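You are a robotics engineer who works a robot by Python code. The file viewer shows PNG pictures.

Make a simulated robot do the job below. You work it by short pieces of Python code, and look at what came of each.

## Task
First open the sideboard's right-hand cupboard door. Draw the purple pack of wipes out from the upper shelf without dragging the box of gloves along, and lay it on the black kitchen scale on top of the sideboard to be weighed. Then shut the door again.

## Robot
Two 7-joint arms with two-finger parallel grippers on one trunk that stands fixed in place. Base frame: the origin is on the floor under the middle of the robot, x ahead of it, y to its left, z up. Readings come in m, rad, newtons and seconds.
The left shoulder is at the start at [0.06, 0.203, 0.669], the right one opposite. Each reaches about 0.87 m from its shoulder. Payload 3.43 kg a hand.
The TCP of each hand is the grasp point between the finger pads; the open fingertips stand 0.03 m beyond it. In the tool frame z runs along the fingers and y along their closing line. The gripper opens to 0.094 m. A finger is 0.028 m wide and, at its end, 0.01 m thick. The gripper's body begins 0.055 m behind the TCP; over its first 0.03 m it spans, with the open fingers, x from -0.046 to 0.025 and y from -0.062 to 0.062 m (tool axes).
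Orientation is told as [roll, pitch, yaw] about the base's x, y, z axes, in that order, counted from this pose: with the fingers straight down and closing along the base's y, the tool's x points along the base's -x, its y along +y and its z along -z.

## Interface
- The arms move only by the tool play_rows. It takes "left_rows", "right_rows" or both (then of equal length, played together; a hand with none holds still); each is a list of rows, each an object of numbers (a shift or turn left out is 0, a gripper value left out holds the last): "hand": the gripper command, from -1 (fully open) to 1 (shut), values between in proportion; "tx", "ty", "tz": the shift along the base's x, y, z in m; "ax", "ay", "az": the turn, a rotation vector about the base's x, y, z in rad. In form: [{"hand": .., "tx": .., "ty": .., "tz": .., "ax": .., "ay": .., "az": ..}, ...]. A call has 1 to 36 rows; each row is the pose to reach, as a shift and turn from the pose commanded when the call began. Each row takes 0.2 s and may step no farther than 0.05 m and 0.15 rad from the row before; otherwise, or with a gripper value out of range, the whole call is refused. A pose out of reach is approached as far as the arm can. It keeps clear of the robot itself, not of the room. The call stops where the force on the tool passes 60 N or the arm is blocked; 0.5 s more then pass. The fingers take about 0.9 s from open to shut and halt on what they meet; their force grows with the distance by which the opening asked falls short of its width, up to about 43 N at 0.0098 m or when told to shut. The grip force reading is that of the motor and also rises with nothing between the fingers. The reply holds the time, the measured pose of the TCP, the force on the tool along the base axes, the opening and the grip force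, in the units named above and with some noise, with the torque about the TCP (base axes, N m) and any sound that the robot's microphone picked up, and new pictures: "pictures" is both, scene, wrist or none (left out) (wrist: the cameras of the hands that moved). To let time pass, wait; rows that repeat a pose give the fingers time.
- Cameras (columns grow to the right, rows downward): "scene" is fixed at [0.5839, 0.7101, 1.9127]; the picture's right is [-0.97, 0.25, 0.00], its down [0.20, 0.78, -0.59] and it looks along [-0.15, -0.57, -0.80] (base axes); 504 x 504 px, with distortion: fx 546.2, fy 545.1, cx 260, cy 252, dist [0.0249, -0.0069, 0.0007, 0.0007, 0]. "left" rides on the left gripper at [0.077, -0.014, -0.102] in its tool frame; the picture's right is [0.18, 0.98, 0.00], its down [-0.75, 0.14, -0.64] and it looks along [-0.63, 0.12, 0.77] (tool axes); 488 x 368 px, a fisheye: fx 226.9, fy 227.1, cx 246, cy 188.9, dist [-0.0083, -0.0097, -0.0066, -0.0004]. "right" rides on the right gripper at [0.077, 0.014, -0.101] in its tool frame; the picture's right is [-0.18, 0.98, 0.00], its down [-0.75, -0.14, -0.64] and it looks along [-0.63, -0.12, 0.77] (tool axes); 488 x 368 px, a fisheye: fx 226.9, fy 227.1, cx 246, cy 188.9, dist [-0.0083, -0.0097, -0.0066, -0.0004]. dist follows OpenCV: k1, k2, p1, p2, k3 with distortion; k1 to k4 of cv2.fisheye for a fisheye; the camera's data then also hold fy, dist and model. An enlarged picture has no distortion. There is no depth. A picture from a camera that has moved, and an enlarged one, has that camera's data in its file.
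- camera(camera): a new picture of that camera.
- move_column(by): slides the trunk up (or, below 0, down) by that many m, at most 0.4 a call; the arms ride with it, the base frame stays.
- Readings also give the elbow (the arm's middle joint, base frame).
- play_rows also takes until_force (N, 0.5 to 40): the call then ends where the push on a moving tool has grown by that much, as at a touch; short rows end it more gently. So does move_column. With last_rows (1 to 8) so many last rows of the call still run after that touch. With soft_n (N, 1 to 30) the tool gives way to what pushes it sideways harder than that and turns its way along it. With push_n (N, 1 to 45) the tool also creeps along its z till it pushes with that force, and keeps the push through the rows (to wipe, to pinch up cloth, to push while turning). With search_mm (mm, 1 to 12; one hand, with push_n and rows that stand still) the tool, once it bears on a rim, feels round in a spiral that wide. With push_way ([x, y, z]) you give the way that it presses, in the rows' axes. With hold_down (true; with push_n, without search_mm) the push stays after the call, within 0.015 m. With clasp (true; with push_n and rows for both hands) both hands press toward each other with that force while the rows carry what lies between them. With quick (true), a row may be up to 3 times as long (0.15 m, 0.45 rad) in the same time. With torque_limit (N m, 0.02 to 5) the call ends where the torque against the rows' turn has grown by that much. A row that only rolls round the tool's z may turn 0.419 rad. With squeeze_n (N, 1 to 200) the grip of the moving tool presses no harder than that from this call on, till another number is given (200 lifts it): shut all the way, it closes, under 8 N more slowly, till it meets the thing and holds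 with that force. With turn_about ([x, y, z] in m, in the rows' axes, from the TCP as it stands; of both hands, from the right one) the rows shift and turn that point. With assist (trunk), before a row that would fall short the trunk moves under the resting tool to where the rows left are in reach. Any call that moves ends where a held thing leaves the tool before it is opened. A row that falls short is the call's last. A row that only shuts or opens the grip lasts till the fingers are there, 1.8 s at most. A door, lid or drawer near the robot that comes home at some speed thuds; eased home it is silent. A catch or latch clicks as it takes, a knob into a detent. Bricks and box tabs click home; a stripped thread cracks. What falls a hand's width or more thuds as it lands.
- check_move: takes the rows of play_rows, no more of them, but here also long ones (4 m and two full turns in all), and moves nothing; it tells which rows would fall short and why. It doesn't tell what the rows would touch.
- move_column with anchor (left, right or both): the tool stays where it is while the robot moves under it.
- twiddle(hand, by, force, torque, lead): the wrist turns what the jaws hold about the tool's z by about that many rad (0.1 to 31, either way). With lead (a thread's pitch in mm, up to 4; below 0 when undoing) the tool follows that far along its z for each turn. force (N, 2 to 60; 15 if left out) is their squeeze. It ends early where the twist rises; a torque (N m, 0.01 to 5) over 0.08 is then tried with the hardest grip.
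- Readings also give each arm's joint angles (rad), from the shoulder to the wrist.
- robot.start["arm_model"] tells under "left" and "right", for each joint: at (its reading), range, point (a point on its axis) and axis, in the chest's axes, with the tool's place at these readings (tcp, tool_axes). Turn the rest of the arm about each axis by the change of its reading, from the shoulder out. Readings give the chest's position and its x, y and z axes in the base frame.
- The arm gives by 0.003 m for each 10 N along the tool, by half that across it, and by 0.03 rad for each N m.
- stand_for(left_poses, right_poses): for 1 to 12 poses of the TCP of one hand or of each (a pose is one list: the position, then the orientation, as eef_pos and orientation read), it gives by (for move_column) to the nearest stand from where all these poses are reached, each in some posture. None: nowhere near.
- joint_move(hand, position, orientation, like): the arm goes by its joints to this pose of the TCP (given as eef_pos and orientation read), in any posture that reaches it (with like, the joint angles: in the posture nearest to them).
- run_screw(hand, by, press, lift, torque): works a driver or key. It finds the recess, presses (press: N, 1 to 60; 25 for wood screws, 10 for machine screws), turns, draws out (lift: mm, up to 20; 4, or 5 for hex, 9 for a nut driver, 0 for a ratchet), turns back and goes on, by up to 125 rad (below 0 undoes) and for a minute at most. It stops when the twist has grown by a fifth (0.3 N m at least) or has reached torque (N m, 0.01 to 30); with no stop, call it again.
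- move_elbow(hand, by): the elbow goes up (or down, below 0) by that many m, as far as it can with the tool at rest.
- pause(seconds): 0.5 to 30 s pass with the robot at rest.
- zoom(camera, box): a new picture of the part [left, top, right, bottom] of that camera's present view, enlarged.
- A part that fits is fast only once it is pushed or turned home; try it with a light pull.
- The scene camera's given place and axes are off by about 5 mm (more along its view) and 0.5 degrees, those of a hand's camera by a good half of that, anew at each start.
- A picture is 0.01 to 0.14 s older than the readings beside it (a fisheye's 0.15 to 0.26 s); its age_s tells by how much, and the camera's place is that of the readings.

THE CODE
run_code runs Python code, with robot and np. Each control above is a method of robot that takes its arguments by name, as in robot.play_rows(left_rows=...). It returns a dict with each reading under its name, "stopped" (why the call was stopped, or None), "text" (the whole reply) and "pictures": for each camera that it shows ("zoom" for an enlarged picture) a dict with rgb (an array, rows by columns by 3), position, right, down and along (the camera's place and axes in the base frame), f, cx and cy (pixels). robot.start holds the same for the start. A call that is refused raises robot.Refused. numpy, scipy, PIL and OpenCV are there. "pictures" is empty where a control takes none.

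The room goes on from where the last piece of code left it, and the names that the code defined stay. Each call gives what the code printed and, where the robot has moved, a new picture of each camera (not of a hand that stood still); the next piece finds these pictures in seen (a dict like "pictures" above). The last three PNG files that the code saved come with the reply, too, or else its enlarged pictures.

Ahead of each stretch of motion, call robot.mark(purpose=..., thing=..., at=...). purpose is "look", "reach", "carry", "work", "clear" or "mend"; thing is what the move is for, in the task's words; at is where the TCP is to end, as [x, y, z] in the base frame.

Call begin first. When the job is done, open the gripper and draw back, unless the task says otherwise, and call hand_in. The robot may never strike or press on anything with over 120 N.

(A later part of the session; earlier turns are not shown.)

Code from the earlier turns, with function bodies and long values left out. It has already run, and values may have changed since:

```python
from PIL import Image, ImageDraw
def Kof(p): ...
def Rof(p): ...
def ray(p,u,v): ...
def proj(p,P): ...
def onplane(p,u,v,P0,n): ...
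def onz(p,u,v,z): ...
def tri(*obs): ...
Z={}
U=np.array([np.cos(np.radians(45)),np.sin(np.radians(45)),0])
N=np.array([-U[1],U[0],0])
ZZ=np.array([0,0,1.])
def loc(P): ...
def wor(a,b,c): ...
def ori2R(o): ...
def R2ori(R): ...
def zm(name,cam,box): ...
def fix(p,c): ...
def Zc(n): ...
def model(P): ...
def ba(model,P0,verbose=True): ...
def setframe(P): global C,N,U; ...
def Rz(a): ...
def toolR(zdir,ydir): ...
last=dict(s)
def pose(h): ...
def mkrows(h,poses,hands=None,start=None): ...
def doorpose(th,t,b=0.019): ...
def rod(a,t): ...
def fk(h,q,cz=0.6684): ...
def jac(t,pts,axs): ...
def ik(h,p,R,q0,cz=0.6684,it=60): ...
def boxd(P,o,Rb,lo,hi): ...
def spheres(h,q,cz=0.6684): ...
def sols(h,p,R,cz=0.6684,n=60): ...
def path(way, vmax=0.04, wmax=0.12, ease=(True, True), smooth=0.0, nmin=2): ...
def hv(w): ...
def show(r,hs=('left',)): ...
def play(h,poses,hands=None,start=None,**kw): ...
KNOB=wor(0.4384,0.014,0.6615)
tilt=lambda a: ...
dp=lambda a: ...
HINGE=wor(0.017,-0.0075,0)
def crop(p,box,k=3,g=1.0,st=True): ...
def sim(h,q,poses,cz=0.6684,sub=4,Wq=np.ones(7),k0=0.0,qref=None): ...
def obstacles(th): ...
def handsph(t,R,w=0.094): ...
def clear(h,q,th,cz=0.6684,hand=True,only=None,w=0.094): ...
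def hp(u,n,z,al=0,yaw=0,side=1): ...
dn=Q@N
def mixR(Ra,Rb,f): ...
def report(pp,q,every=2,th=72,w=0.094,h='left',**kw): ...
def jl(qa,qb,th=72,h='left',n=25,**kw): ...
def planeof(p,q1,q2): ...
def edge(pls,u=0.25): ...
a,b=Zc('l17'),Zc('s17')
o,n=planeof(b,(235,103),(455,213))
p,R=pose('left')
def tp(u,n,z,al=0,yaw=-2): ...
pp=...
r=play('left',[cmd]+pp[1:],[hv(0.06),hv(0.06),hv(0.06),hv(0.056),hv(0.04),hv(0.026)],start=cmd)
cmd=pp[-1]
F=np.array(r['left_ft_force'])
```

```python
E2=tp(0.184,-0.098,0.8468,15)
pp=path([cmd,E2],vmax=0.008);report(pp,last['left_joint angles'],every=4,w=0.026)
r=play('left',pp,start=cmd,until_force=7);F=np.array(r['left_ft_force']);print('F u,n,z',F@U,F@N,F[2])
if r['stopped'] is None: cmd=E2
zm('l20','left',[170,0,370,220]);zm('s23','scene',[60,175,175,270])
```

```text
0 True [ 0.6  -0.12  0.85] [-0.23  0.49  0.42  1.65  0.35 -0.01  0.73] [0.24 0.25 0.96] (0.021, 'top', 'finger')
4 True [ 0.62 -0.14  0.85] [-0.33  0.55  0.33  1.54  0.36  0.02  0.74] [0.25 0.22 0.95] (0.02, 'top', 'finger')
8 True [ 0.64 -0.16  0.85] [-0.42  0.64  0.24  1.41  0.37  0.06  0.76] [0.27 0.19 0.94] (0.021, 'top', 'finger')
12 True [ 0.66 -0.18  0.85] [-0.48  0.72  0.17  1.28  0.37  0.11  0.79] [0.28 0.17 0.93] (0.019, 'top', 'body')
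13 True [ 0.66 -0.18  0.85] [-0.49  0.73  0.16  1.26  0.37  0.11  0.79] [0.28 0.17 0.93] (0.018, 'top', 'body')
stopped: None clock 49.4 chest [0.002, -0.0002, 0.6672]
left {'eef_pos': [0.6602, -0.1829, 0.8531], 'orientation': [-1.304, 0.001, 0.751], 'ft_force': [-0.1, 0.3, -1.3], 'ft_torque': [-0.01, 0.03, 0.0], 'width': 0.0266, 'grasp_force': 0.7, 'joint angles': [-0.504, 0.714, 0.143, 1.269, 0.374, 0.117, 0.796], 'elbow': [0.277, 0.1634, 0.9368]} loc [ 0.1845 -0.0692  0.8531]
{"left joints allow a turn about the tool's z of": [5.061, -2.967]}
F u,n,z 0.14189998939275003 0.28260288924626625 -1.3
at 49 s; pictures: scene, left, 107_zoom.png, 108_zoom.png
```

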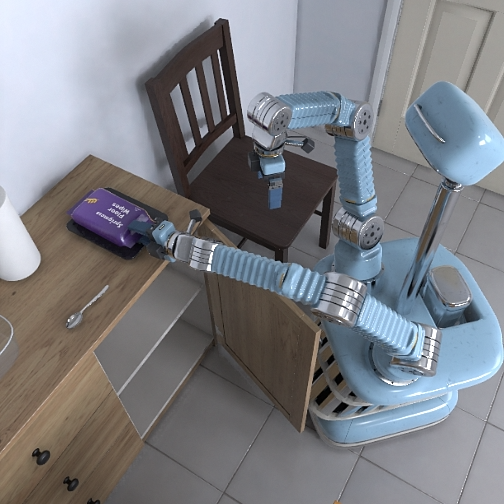

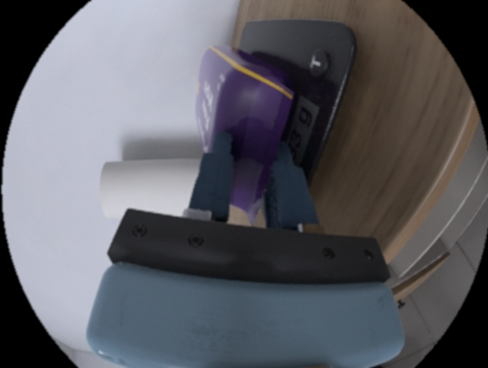

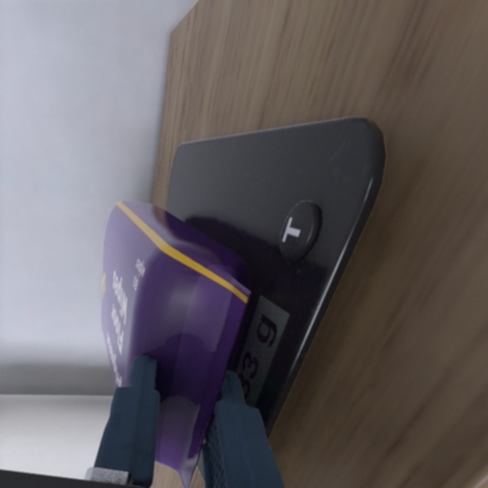

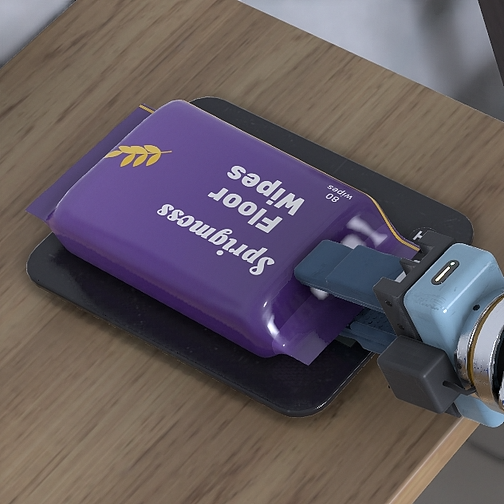

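```python
zm('r9','right',[220,20,420,220])
print('door pic diff',np.abs(Z['r9']['rgb'][150:260,0:280].astype(int)-Z['r5']['rgb'][150:260,0:280]).mean())
K72=dp(72);Rk=K72[1];back=(K72[0]-0.035*Rk[:,2],Rk)
out=(cmd[0]+N*0.05+ZZ*0.002,cmd[1])
for mid1,mid2 in (((0.56,-0.05,0.89),(0.42,0.1,0.88)),((0.56,0.0,0.9),(0.42,0.16,0.88))):
    way=[cmd,out,(np.array(mid1),mixR(cmd[1],Rk,0.3)),(np.array(mid2),mixR(cmd[1],Rk,0.72)),(back[0]+ZZ*0.155+dn*0.0,mixR(cmd[1],Rk,0.97)),(back[0]+ZZ*0.08+dn*0.008,Rk),back]
    pp=path(way,smooth=0.6,vmax=0.04,wmax=0.13);print(len(pp));o=report(pp,last['left_joint angles'],w=0.06)
    print(robot.check_move(left_rows=mkrows('left',pp+[K72]+[dp(a) for a in (65,55,45,35,20,10,0)],start=cmd))['text'])
```

```text
door pic diff 5.757878787878788
20
0 True [ 0.65 -0.17  0.86] [-0.47  0.69  0.18  1.32  0.37  0.09  0.78] [0.27 0.18 0.94] (0.005, 'top', 'finger')
2 True [ 0.61 -0.13  0.86] [-0.52  0.5   0.07  1.52  0.36  0.15  0.81] [0.23 0.21 0.97] (0.014, 'top', 'finger')
4 True [ 0.57 -0.07  0.88] [-0.82  0.34 -0.31  1.55  0.13  0.46  1.01] [0.17 0.21 1.  ] (0.079, 'top', 'finger')
6 True [ 0.52 -0.01  0.89] [-0.98  0.2  -0.45  1.62 -0.14  0.7   1.15] [0.13 0.24 1.01] (0.129, 'door', 'finger')
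8 True [0.47 0.05 0.88] [-1.08  0.05 -0.47  1.71 -0.38  0.94  1.25] [0.1  0.28 1.  ] (0.113, 'door', 'finger')
10 True [0.41 0.09 0.88] [-1.14 -0.08 -0.41  1.8  -0.56  1.19  1.33] [0.07 0.32 0.99] (0.092, 'door', 'finger')
12 True [0.34 0.1  0.87] [-1.22 -0.16 -0.28  1.91 -0.65  1.43  1.48] [0.06 0.34 0.99] (0.06, 'door', 'finger')
14 True [0.27 0.1  0.85] [-1.28 -0.19 -0.15  2.02 -0.63  1.6   1.61] [0.06 0.35 0.98] (0.054, 'door', 'finger')
16 True [0.26 0.09 0.79] [-1.28 -0.18 -0.15  2.23 -0.63  1.47  1.73] [0.06 0.35 0.98] (0.03, 'door', 'finger')
18 True [0.27 0.1  0.72] [-1.25 -0.15 -0.18  2.41 -0.69  1.27  1.82] [0.06 0.34 0.99] (0.02, 'knob', 'finger')
19 True [0.27 0.1  0.71] [-1.25 -0.14 -0.19  2.44 -0.7   1.23  1.84] [0.06 0.33 0.99] (0.012, 'knob', 'finger')
every row is in reach
21
0 True [ 0.65 -0.17  0.86] [-0.47  0.68  0.18  1.33  0.37  0.09  0.78] [0.27 0.18 0.94] (0.005, 'top', 'finger')
2 True [ 0.61 -0.12  0.86] [-0.46  0.5   0.14  1.52  0.36  0.14  0.78] [0.23 0.21 0.97] (0.014, 'top', 'finger')
4 True [ 0.58 -0.05  0.88] [-0.64  0.32 -0.15  1.57  0.2   0.4   0.92] [0.18 0.23 0.99] (0.079, 'top', 'finger')
6 True [0.55 0.02 0.9 ] [-0.74  0.18 -0.27  1.6  -0.02  0.65  1.02] [0.14 0.26 1.  ] (0.15, 'top', 'finger')
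8 True [0.49 0.08 0.89] [-0.81  0.03 -0.3   1.69 -0.26  0.86  1.11] [0.1 0.3 1. ] (0.144, 'door', 'finger')
10 True [0.44 0.13 0.88] [-0.83 -0.11 -0.27  1.78 -0.45  1.08  1.14] [0.06 0.33 0.99] (0.126, 'door', 'finger')
12 True [0.38 0.14 0.88] [-0.87 -0.2  -0.15  1.88 -0.59  1.29  1.27] [0.04 0.35 0.98] (0.085, 'door', 'finger')
14 True [0.31 0.11 0.87] [-0.94 -0.21  0.03  1.97 -0.61  1.5   1.46] [0.04 0.35 0.98] (0.058, 'door', 'finger')
16 True [0.26 0.1  0.83] [-0.99 -0.19  0.12  2.11 -0.59  1.53  1.62] [0.04 0.34 0.98] (0.04, 'door', 'finger')
18 True [0.26 0.09 0.75] [-0.97 -0.17  0.1   2.34 -0.63  1.33  1.74] [0.04 0.34 0.99] (0.028, 'door', 'finger')
20 True [0.27 0.1  0.71] [-0.95 -0.13  0.08  2.44 -0.68  1.21  1.8 ] [0.05 0.33 0.99] (0.012, 'knob', 'finger')
every row is in reach
at 49 s; pictures: scene, 110_zoom.png
```

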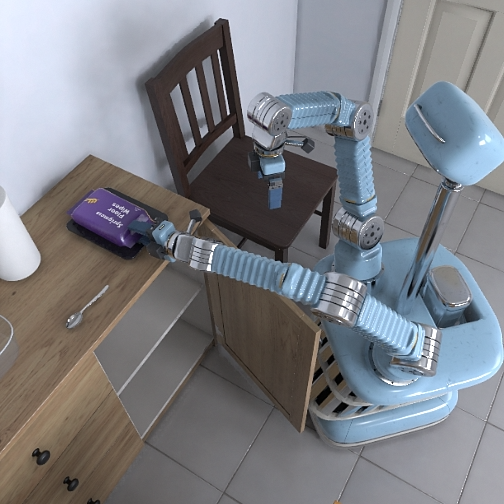

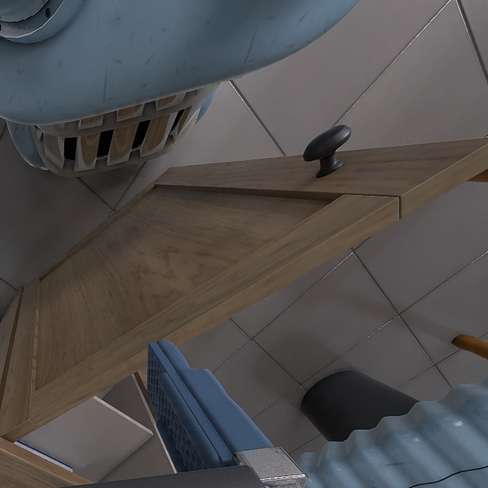

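```python
def dang(P): d=P-HINGE;return np.degrees(np.arctan2(d@N,d@U))
d0=dang(onz(Zc('r5'),399,201,0.775));d1=dang(onz(Zc('r9'),400,197,0.775));print(d0,d1)
TH=72+d1-d0
K72=dp(TH);Rk=K72[1];back=(K72[0]-0.035*Rk[:,2],Rk)
way=[cmd,out,(np.array((0.565,-0.02,0.895)),mixR(cmd[1],Rk,0.3)),(np.array((0.42,0.125,0.88)),mixR(cmd[1],Rk,0.72)),(back[0]+ZZ*0.155,mixR(cmd[1],Rk,0.97)),(back[0]+ZZ*0.08+dn*0.008,Rk),back]
pp=path(way,smooth=0.5,vmax=0.038,wmax=0.125);print(len(pp),[loc(p).round(3).tolist() for p,_ in pp[:5]])
hs=[hv(w) for w in np.interp(np.arange(len(pp)),[3,9],[0.0266,0.064])]
t=robot.check_move(left_rows=mkrows('left',pp+[K72],start=cmd))['text'];print(t)
if t.startswith('every'):
    robot.mark(purpose='reach',thing="knob of the sideboard's right-hand cupboard door",at=K72[0].tolist())
    r=play('left',pp,hs,start=cmd);cmd=pp[-1]
    zm('s24','scene',[60,175,175,270]);zm('l21','left',[195,90,305,200]);print(proj(Zc('l21'),HINGE+Rz(np.radians(TH))@(KNOB-HINGE)))
    zm('r10','right',[233,147,303,217])
```

```text
71.0180311047939 71.18948556623003
21 [[0.185, -0.057, 0.855], [0.186, -0.032, 0.857], [0.194, 0.004, 0.863], [0.206, 0.038, 0.873], [0.218, 0.072, 0.883]]
every row is in reach
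stopped: None clock 54.0 chest [0.0002, -0.0007, 0.6687]
left {'eef_pos': [0.2652, 0.0958, 0.7082], 'orientation': [0.0, -0.461, 0.477], 'ft_force': [0.2, 0.3, -0.1], 'ft_torque': [-0.01, 0.03, -0.01], 'width': 0.0642, 'grasp_force': 0.0, 'joint angles': [-1.005, -0.134, 0.047, 2.44, -0.674, 1.222, 1.819], 'elbow': [0.0527, 0.3295, 0.9902]} loc [0.1031 0.4073 0.7082]
{"left joints allow a turn about the tool's z of": [4.887, -1.222]}
[[235.5051 224.8242]]
at 54 s; pictures: scene, left, 116_zoom.png, 117_zoom.png, 118_zoom.png
```

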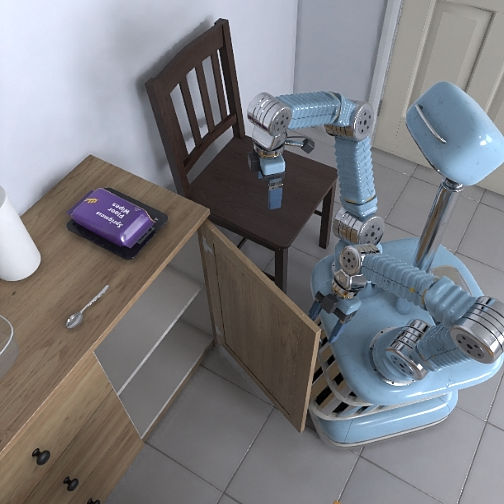

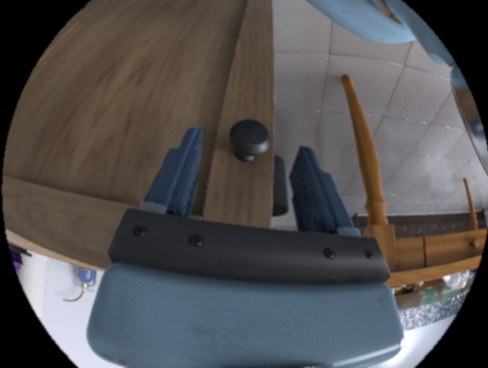

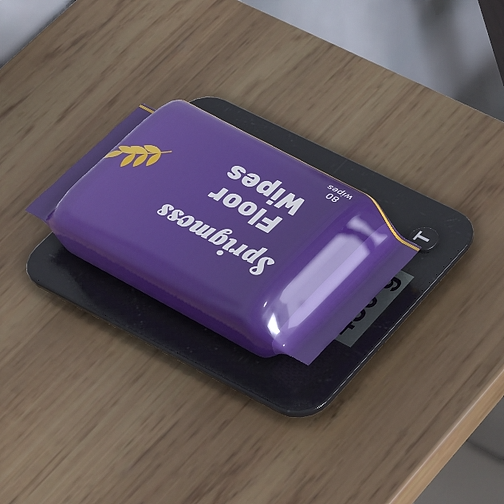

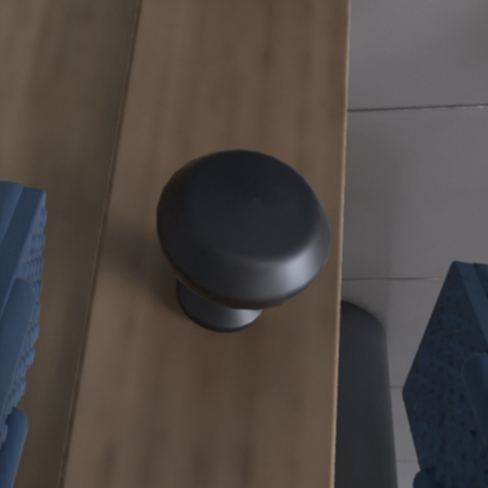

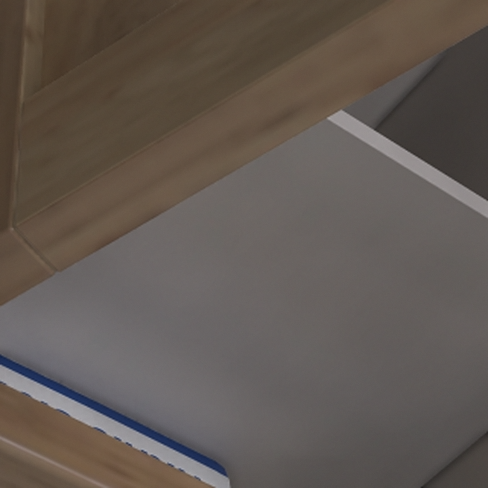

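```python
HINGE=wor(0.017,-0.005,0);TH+=0.2
K72=dp(TH)
angs=[71.5,70,67.5,64,60,56,52,48,44,40,36,32,28,24,20,16,12.5,9.5,7,5,3.5,2.5]
pa=path([cmd,K72],vmax=0.02);arc=[dp(a) for a in angs]
for x,ok in sim('left',last['left_joint angles'],pa+arc)[::3]: print(ok,x.round(2),fk('left',x)[2][3].round(2))
t=robot.check_move(left_rows=mkrows('left',pa+arc+[dp(0)],start=cmd))['text'];print(t)
if t.startswith('every'):
    r=play('left',pa+[K72],[hv(0.064)]*len(pa)+[1],start=cmd);cmd=K72
    if 0.03<r['left_width']<0.037 and r['stopped'] is None:
        robot.mark(purpose='work',thing="sideboard's right-hand cupboard door",at=dp(0)[0].tolist())
        r=play('left',arc,start=cmd);cmd=arc[-1];F=np.array(r['left_ft_force']);print('F u,n,z',F@U,F@N,F[2],loc(cmd[0]))
```

```text
True [-0.99 -0.13  0.03  2.45 -0.69  1.19  1.82] [0.05 0.33 0.99]
True [-0.96 -0.1  -0.    2.51 -0.75  1.1   1.84] [0.06 0.32 0.99]
True [-0.91 -0.11 -0.06  2.53 -0.89  1.03  1.76] [0.06 0.32 0.99]
True [-0.78 -0.1  -0.21  2.51 -1.23  0.78  1.6 ] [0.07 0.32 0.99]
True [-0.65  0.02 -0.35  2.39 -1.55  0.44  1.53] [0.1  0.31 1.  ]
True [-0.48  0.22 -0.36  2.17 -1.99  0.11  1.72] [0.16 0.28 0.99]
True [-0.12  0.42 -0.04  1.86 -2.24 -0.08  1.77] [0.23 0.29 0.96]
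True [-0.14  0.64 -0.09  1.5  -2.32 -0.33  1.77] [0.29 0.26 0.92]
True [-0.16  0.78 -0.13  1.25 -2.37 -0.5   1.82] [0.32 0.24 0.89]
every row is in reach
stopped: None clock 56.6 chest [0.0003, -0.0007, 0.6686]
left {'eef_pos': [0.278, 0.104, 0.6768], 'orientation': [0.005, -0.453, 0.474], 'ft_force': [0.2, -0.4, -0.1], 'ft_torque': [-0.02, -0.01, -0.04], 'width': 0.0341, 'grasp_force': 33.7, 'joint angles': [-0.958, -0.101, 0.009, 2.51, -0.742, 1.107, 1.84], 'elbow': [0.0597, 0.32, 0.9914]} loc [0.1179 0.4041 0.6768]
{"left joints allow a turn about the tool's z of": [4.887, -1.047]}
stopped: None clock 61.4 chest [0.0034, -0.001, 0.6686]
left {'eef_pos': [0.7579, 0.0768, 0.6712], 'orientation': [0.005, -0.958, -0.751], 'ft_force': [8.5, -3.6, 0.0], 'ft_torque': [0.01, 0.12, -0.4], 'width': 0.034, 'grasp_force': 32.9, 'joint angles': [-0.159, 0.805, -0.117, 1.211, -2.396, -0.524, 1.829], 'elbow': [0.3291, 0.2413, 0.8818]} loc [0.4374 0.045  0.6712]
{"left joints allow a turn about the tool's z of": [5.061, -1.396]}
F u,n,z 3.4503334792131555 -8.561845530154166 0.0 [0.4365 0.0471 0.6718]
at 61 s; pictures: scene, left
```

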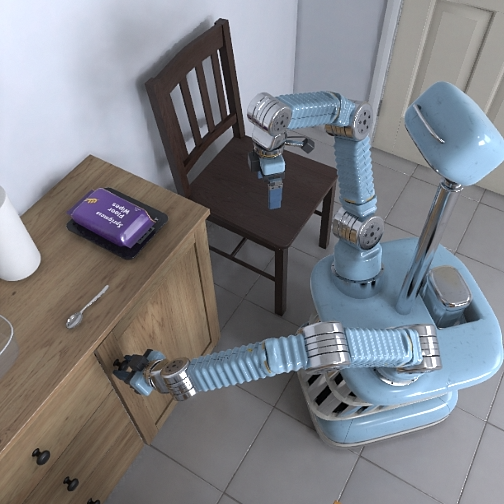

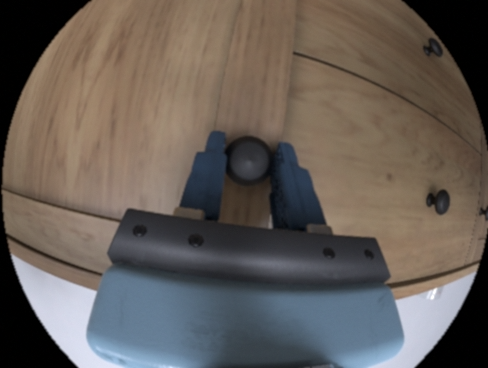

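```python
arc=[dp(a) for a in (2,1.4,0.9,0.5,0.2,0,-0.1)]
r=play('left',arc,start=cmd);cmd=arc[-1];F=np.array(r['left_ft_force']);print('F u,n,z',F@U,F@N,F[2],loc(cmd[0]));print(r['text'][-300:])
zm('s25','scene',[75,320,160,405])
Image.fromarray(np.hstack([Z['s3']['rgb'],Z['s25']['rgb']])).save('a.png')
```

```text
stopped: None clock 62.9 chest [0.0019, -0.0011, 0.6682]
left {'eef_pos': [0.7669, 0.0682, 0.6702], 'orientation': [0.004, -0.954, -0.783], 'ft_force': [-3.3, 4.9, -0.5], 'ft_torque': [-0.14, 0.31, -0.48], 'width': 0.034, 'grasp_force': 33.0, 'joint angles': [-0.173, 0.86, -0.141, 1.11, -2.414, -0.588, 1.859], 'elbow': [0.3392, 0.2297, 0.868]} loc [0.4377 0.0325 0.6702]
{"left joints allow a turn about the tool's z of": [5.061, -1.222], 'heard': 'click'}
F u,n,z 1.1411853628381698 5.796351953396543 -0.5 [0.4385 0.028  0.6718]
2.009, 0.52]
right_elbow: [0.0957, -0.2963, 0.999]
left joints allow a turn about the tool's z of: [5.061, -1.222]
trunk travel left (down, up): [-0.224, 0.026]
chest position: [0.0019, -0.0011, 0.6682]
chest axes: [[1.0, 0.0002, -0.0028], [-0.0002, 1.0, -0.0002], [0.0028, 0.0002, 1.0]]
heard: click
at 63 s; pictures: scene, left, a.png
```

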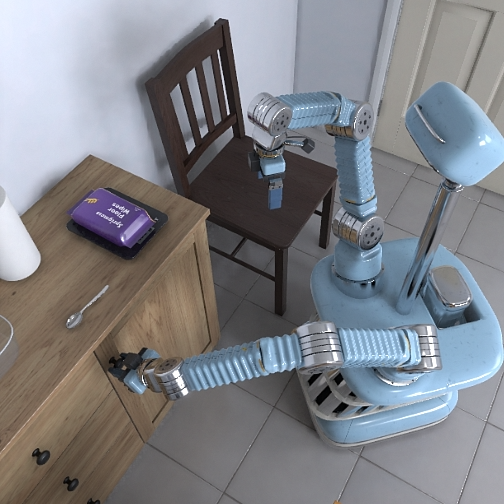

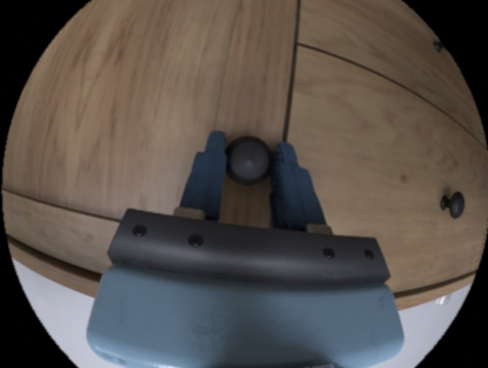

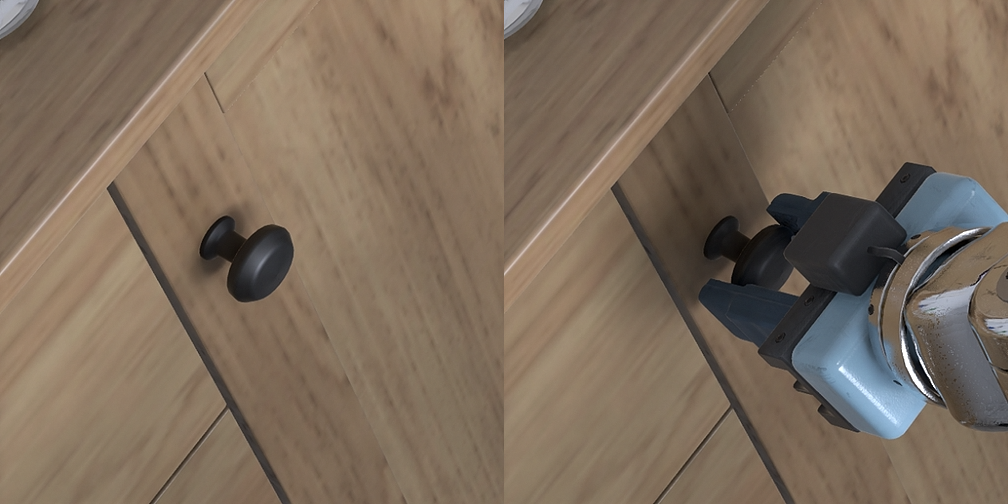

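```python
rel=(cmd[0]+N*0.004,cmd[1]);bk=(rel[0]-0.06*rel[1][:,2],rel[1])
end=(wor(0.39,0.2,0.8),doorpose(0,42)[1])
pp=path([rel,bk,end],smooth=0.5)
t=robot.check_move(left_rows=mkrows('left',[rel]+pp,start=cmd))['text'];print(t)
robot.mark(purpose='clear',thing="sideboard's right-hand cupboard door",at=end[0].tolist())
r=play('left',[rel,rel]+pp,[hv(0.06),hv(0.06)]+[-1]*len(pp),start=cmd);cmd=end
zm('s26','scene',[0,130,260,390]);zm('s27','scene',[0,300,204,504])
Image.fromarray(np.vstack([np.hstack([Z['s1']['rgb'],Z['s26']['rgb']]),np.hstack([Z['s2']['rgb'],Z['s27']['rgb']])])).save('a.png')
print('pack',np.mean([loc(onz(Zc('s24'),*q,0.8437)) for q in((26,210),(138,105),(421,248),(309,365))],0))
```

```text
every row is in reach
stopped: None clock 66.1 chest [0.0015, -0.0013, 0.6677]
left {'eef_pos': [0.613, 0.1511, 0.7988], 'orientation': [0.002, -0.735, -0.781], 'ft_force': [-0.2, -0.3, 0.3], 'ft_torque': [-0.02, 0.02, 0.02], 'width': 0.094, 'grasp_force': 0.0, 'joint angles': [-0.578, 0.36, -0.614, 1.478, -2.662, -0.885, 2.101], 'elbow': [0.1959, 0.2513, 0.983]} loc [0.3877 0.2    0.7988]
{"left joints allow a turn about the tool's z of": [5.236, -1.047]}
pack [ 0.182  -0.1766  0.8437]
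at 66 s; pictures: scene, left, a.png
```

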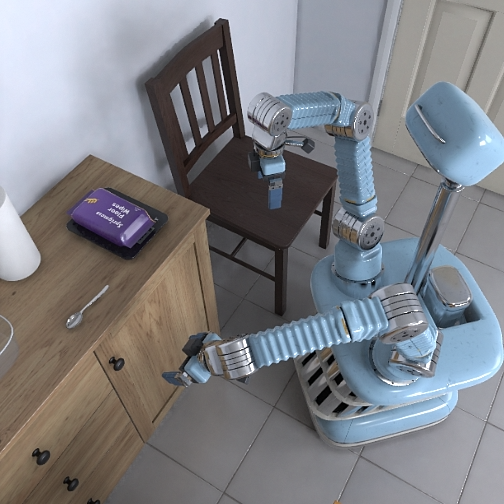

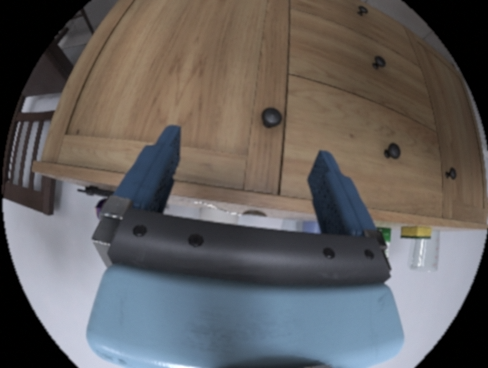

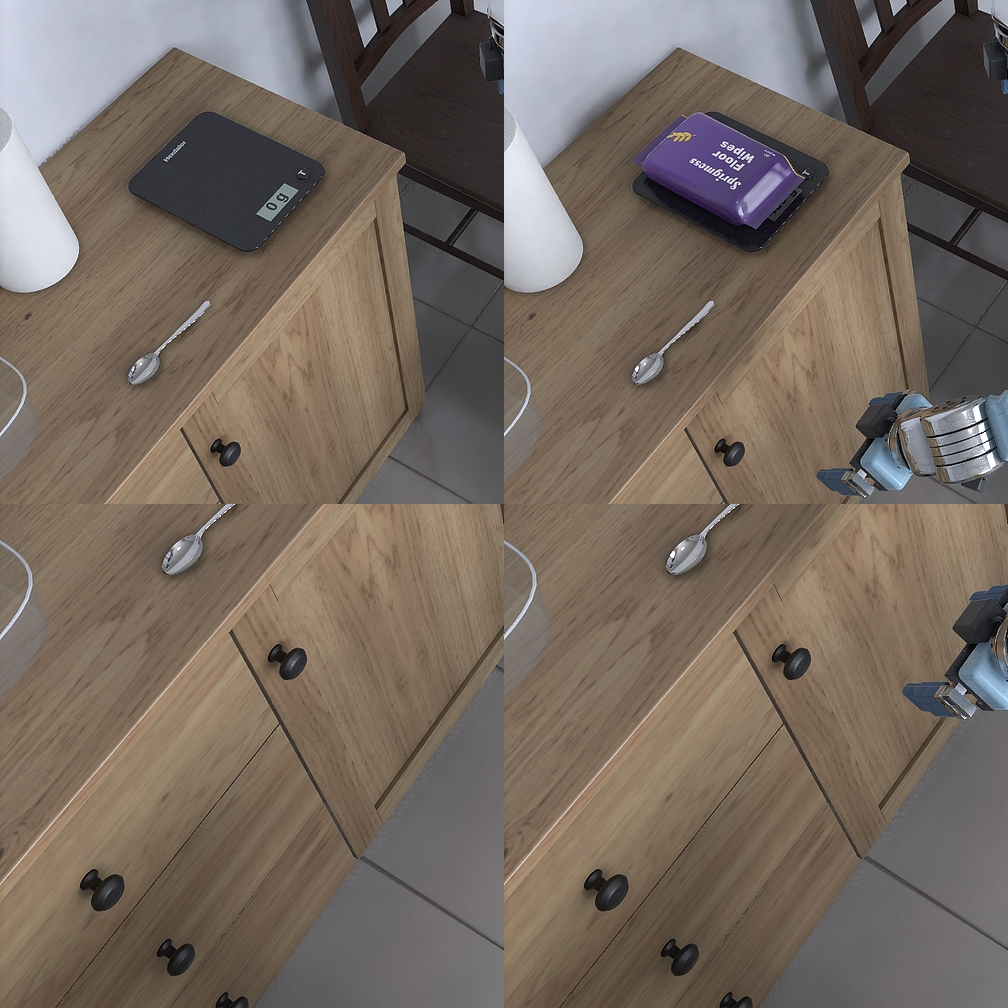

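Request:
hand_in()

```text
Handed in.
```

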